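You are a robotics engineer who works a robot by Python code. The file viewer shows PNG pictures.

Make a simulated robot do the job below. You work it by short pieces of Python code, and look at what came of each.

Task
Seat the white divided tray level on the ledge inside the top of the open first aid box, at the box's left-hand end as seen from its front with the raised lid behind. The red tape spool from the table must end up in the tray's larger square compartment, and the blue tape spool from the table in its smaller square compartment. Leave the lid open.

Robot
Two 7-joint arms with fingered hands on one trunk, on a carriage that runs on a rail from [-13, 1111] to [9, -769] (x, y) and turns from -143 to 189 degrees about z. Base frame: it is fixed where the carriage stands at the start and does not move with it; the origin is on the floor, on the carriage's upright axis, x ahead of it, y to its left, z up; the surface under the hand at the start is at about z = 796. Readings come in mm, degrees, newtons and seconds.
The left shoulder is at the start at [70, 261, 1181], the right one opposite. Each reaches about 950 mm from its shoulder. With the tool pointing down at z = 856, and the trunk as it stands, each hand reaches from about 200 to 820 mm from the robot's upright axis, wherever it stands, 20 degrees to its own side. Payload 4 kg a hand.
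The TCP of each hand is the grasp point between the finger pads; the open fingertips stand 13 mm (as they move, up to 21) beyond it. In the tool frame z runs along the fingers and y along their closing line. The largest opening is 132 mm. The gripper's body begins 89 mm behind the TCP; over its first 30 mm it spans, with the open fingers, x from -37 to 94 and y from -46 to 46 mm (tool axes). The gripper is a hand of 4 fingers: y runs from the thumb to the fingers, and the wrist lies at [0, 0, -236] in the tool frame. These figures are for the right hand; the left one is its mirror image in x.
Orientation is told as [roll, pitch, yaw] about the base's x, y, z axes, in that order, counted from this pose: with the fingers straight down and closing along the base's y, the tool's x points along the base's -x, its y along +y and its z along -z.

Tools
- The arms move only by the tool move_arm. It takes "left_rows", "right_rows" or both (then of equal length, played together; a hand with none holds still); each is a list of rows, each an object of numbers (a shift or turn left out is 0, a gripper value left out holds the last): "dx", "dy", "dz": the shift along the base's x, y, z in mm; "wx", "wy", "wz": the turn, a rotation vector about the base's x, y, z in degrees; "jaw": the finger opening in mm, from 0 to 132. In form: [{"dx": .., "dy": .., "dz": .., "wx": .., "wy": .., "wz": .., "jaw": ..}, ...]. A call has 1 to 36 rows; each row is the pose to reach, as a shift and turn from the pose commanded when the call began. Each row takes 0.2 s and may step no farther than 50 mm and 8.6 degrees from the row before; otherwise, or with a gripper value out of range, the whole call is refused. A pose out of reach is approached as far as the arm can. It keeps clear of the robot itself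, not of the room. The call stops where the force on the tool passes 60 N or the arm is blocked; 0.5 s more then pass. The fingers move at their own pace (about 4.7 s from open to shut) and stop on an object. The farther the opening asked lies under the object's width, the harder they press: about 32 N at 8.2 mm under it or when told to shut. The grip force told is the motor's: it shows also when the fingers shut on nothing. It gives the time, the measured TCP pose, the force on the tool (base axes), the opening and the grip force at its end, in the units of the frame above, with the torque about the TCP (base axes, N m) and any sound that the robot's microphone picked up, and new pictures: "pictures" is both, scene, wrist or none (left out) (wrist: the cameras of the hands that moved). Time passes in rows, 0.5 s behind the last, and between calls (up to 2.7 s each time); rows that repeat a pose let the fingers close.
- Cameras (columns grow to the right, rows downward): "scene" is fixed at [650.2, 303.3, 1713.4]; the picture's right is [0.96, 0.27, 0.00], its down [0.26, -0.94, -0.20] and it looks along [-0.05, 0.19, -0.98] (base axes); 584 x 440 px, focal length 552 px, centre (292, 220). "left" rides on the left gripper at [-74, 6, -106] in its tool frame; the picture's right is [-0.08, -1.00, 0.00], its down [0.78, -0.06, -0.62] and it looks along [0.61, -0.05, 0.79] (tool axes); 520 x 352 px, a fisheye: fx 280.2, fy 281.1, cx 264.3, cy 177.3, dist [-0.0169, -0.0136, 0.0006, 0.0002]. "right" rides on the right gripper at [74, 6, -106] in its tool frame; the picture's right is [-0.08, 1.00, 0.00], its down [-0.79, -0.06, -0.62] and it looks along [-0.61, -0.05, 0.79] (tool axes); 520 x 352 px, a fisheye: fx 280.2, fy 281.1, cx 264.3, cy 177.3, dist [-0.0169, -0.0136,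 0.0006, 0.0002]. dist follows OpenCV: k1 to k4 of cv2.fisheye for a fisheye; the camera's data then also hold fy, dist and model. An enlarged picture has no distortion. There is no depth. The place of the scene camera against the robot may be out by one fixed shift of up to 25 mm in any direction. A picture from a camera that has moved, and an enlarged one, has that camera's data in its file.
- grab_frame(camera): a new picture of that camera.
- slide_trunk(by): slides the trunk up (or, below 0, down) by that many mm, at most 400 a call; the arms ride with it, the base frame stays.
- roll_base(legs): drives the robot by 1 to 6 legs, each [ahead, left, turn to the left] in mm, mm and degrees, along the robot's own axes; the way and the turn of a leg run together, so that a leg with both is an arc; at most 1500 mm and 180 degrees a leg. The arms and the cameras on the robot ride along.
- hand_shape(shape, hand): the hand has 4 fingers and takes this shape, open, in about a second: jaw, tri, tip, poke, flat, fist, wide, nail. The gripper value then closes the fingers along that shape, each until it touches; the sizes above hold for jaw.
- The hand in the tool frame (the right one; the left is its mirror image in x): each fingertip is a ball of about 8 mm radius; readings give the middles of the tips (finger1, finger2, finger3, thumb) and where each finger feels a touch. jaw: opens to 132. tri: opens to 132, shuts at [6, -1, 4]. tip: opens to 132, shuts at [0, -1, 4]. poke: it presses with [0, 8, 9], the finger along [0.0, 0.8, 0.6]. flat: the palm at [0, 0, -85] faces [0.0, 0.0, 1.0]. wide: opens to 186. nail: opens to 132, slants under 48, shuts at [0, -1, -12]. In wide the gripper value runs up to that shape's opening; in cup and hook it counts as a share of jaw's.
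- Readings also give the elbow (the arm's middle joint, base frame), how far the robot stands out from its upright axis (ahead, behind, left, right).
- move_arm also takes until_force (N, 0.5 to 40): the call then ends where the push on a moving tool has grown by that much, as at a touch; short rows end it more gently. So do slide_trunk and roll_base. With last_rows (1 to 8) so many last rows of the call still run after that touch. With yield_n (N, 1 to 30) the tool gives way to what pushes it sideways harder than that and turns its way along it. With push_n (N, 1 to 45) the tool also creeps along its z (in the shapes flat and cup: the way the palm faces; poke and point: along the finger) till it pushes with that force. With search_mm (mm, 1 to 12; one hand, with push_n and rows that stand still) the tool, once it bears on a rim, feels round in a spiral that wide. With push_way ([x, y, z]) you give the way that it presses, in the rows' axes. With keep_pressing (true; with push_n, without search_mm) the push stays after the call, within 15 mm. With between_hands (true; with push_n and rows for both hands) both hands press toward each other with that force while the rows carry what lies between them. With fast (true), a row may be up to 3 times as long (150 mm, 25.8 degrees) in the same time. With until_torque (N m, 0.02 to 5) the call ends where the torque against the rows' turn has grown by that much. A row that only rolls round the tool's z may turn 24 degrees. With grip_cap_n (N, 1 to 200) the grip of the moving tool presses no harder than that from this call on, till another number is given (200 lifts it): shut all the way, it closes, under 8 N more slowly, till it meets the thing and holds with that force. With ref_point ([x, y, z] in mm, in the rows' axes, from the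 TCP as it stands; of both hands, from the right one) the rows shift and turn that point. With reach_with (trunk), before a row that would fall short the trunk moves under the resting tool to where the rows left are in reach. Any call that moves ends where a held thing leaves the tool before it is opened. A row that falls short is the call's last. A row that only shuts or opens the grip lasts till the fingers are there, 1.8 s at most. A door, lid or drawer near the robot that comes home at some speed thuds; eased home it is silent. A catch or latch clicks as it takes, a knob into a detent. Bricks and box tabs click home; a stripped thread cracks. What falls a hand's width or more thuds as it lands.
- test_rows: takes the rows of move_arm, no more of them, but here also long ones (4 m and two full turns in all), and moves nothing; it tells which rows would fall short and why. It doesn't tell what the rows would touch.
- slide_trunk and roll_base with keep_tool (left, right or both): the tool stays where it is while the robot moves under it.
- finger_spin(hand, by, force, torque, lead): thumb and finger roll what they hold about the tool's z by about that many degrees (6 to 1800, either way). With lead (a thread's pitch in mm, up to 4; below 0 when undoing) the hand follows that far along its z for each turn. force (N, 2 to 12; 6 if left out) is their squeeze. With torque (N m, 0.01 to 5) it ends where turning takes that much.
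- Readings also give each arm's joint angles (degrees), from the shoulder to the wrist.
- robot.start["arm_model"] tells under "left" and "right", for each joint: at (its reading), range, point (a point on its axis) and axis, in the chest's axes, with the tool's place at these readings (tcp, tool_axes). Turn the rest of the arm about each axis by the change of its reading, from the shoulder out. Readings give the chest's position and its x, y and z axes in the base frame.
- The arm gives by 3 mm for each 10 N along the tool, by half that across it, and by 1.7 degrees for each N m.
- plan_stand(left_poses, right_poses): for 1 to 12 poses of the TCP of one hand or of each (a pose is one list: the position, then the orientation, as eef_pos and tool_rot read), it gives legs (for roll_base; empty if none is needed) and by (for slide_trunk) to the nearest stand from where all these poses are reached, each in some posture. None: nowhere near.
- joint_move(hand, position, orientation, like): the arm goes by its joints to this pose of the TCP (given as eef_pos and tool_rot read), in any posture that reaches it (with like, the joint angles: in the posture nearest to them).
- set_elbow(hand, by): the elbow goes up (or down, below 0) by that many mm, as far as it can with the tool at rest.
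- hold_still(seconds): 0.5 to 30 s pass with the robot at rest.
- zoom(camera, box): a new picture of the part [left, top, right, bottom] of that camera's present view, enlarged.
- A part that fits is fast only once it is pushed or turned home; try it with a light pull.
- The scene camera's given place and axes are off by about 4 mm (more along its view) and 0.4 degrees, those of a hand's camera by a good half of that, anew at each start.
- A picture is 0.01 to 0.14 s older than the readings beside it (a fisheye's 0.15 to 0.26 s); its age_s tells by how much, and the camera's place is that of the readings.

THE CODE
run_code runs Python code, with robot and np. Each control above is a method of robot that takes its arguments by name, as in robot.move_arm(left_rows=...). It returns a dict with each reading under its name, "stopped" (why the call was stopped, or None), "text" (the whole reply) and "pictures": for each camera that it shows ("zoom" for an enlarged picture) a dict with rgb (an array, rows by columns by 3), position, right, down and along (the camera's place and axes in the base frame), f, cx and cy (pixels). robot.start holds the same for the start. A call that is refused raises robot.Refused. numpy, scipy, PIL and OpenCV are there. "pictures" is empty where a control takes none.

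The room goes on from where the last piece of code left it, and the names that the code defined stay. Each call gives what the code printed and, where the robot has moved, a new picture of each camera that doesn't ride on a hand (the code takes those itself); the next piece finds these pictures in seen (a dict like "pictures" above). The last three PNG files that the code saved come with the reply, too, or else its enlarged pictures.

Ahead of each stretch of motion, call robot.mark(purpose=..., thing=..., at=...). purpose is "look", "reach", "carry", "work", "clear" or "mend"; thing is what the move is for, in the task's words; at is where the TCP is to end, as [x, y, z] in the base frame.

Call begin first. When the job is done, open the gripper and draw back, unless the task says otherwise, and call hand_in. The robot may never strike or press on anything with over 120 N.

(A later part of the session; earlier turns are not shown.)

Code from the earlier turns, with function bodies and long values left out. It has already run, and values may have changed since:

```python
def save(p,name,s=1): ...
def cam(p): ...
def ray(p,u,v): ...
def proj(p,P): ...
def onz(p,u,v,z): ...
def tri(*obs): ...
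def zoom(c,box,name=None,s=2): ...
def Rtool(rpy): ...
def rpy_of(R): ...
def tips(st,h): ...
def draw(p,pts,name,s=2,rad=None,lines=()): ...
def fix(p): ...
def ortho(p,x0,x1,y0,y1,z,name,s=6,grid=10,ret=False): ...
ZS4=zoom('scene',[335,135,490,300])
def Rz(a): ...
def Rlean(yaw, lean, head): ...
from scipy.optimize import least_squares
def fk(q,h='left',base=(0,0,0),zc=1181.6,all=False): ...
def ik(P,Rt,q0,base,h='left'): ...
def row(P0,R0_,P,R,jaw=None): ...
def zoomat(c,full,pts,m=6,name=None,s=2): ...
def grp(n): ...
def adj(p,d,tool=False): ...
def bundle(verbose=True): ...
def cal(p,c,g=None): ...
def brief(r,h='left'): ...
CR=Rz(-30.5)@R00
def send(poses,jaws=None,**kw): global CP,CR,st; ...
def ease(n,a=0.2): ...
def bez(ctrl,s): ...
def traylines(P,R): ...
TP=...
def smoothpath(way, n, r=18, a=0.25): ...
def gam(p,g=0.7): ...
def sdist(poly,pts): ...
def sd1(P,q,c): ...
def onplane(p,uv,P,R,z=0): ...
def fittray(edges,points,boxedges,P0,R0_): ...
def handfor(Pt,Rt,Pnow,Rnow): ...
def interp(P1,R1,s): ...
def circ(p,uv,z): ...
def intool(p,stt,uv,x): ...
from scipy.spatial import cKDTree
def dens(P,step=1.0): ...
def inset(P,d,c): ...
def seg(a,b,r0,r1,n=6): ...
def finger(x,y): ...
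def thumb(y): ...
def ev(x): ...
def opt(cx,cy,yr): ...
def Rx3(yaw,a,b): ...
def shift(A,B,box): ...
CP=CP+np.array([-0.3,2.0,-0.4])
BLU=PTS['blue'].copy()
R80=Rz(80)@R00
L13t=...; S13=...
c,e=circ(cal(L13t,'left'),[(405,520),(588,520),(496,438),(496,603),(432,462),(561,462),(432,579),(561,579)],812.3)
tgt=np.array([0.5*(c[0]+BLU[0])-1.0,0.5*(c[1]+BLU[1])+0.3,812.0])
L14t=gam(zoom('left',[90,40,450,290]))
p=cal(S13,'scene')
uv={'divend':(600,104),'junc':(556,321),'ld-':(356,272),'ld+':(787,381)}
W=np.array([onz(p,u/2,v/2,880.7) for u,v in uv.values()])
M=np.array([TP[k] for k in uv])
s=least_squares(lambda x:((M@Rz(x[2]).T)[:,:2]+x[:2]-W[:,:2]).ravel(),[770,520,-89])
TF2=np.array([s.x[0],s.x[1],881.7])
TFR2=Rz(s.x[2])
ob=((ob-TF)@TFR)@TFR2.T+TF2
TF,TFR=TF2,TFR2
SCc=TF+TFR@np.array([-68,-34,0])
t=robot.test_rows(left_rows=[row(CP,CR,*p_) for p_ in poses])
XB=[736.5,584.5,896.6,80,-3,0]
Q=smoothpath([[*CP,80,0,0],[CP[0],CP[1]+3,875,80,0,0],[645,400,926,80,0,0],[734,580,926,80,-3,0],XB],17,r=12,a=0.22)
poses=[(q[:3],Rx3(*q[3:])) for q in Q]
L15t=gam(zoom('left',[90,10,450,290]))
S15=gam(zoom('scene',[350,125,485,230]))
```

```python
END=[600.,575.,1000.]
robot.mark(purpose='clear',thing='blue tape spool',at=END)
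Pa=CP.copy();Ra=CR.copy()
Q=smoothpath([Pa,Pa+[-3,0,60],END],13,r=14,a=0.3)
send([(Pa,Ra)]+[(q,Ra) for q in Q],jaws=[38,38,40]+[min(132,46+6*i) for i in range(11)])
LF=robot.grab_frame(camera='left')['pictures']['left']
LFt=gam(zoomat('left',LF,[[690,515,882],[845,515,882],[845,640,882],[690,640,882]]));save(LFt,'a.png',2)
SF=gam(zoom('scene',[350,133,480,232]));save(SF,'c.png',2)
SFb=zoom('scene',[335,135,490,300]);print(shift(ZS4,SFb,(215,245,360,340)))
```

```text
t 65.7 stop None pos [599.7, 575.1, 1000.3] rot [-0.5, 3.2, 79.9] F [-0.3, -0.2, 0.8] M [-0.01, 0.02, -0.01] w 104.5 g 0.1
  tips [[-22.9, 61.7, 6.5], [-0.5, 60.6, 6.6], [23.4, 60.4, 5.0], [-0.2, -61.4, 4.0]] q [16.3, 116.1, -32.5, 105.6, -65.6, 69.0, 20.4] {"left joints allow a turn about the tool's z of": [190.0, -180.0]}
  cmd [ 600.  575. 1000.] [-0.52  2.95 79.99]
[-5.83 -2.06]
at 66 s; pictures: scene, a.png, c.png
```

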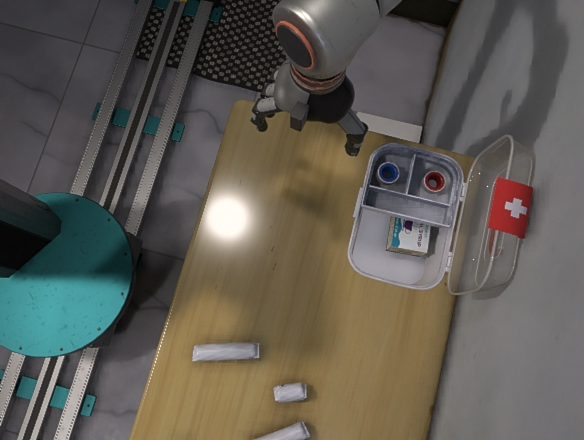

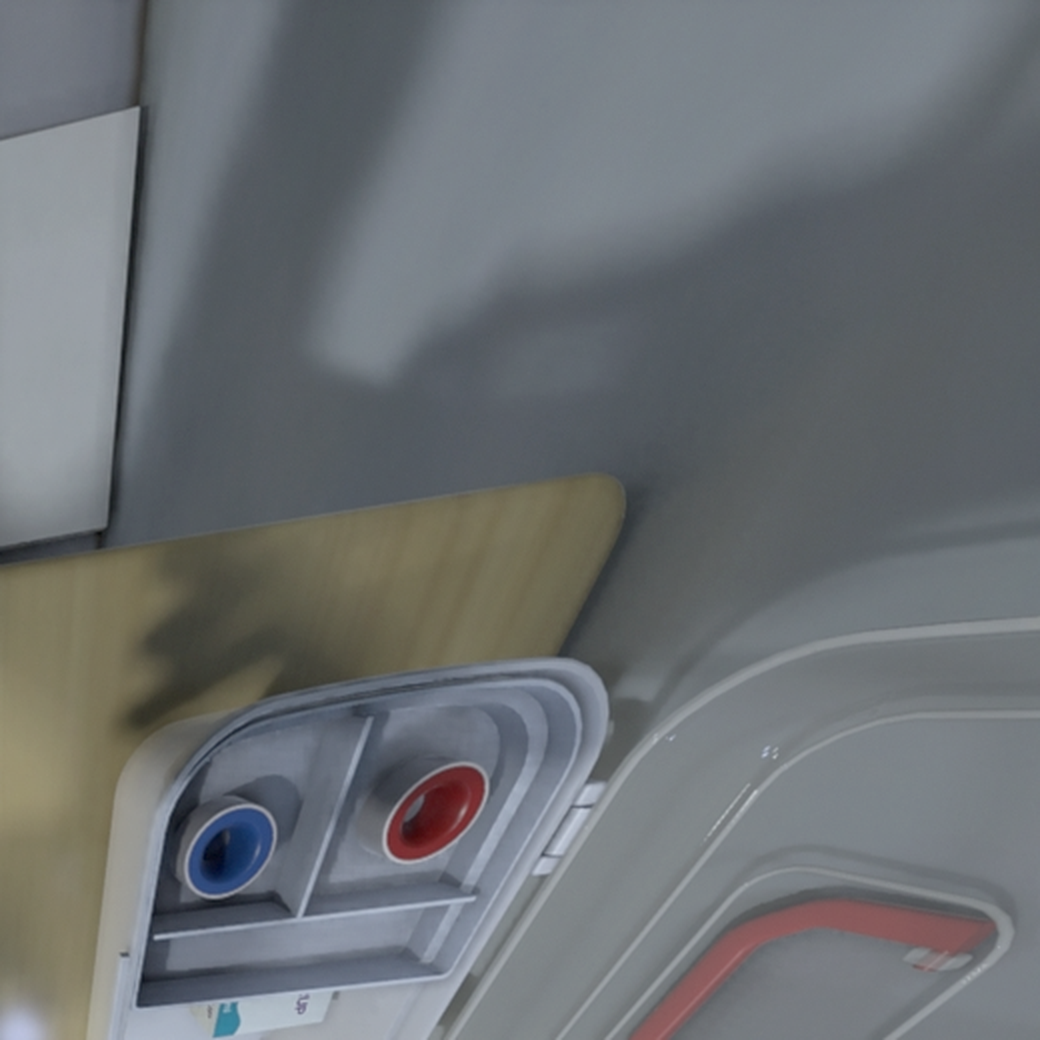

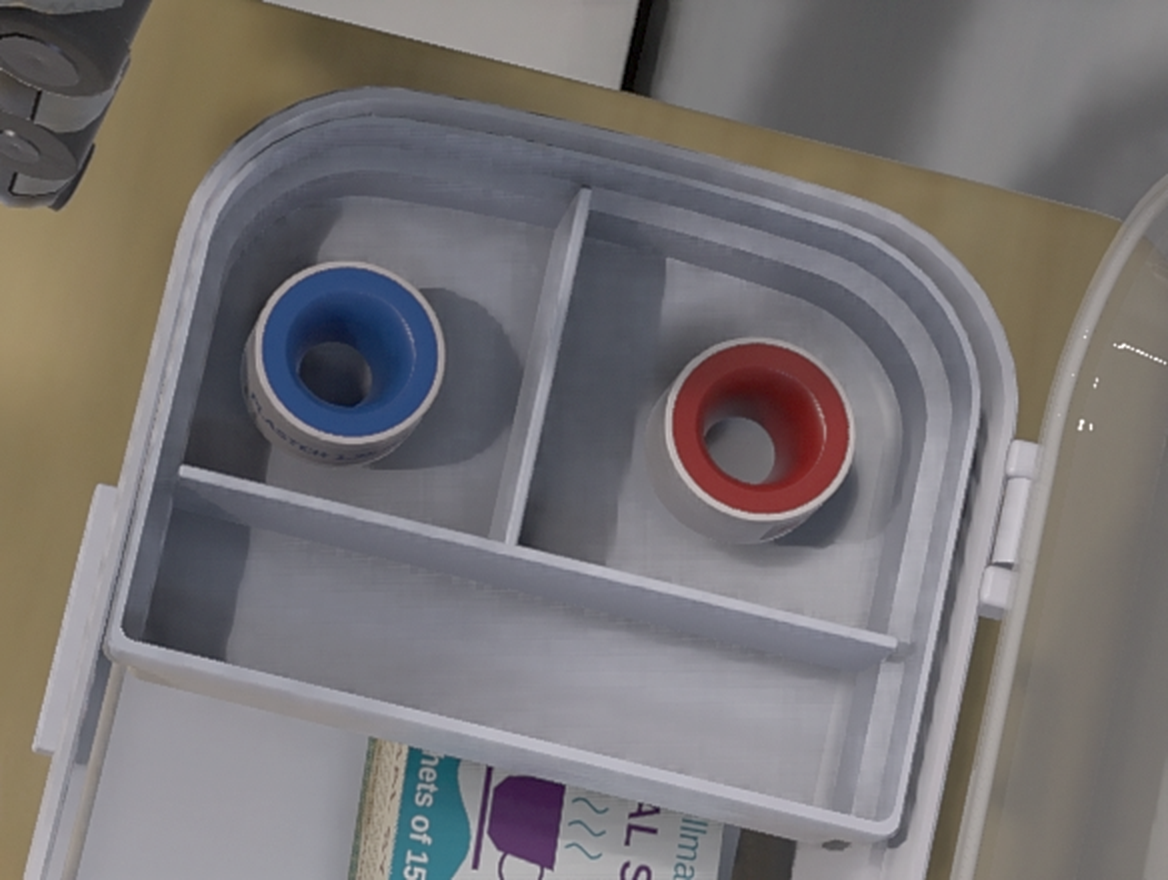

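```python
a_=cal(SF,'scene');b_=cal(LFt,'left')
F={'divend':((586,189),(369,717)),'junc':((510,548),(301,918)),'ld-':((180,470),(154,937)),'ld+':((894,644),(475,898)),'c+':((896,837),(444,977)),'c-':((106,646),(135,1007)),'red':((759,429),(436,812)),'blue':((349,353),(230,851))}
W={}
for k,(u,v) in F.items():
    W[k],e=tri((a_,u[0]/2,u[1]/2),(b_,v[0]/2,v[1]/2));print(k,W[k],e)
A=np.array([W[k] for k in('divend','junc','ld-','ld+')]);co=np.linalg.lstsq(np.c_[A[:,:2],np.ones(4)],A[:,2],rcond=None)[0];print('tilt',np.degrees(co[:2]))
print('widths small/large',np.linalg.norm(W['junc']-W['ld-']),np.linalg.norm(W['junc']-W['ld+']))
```

```text
divend [758.33 623.63 882.51] [0.8, 0.8]
junc [761.33 557.57 881.72] [1.2, 1.2]
ld- [703.39 555.33 880.42] [1.0, 1.0]
ld+ [828.   559.01 882.2 ] [0.8, 0.8]
c+ [834.91 525.35 882.86] [0.2, 0.2]
c- [700.16 522.13 880.16] [2.2, 2.2]
red [798.1  591.32 878.87] [1.2, 1.2]
blue [726.86 585.2  877.46] [1.3, 1.3]
tilt [0.78 0.99]
widths small/large 57.99756089963946 66.6874694682879
at 66 s; pictures: none, as the robot has not moved
```

Request:
hand_in()

```text
Handed in.
```

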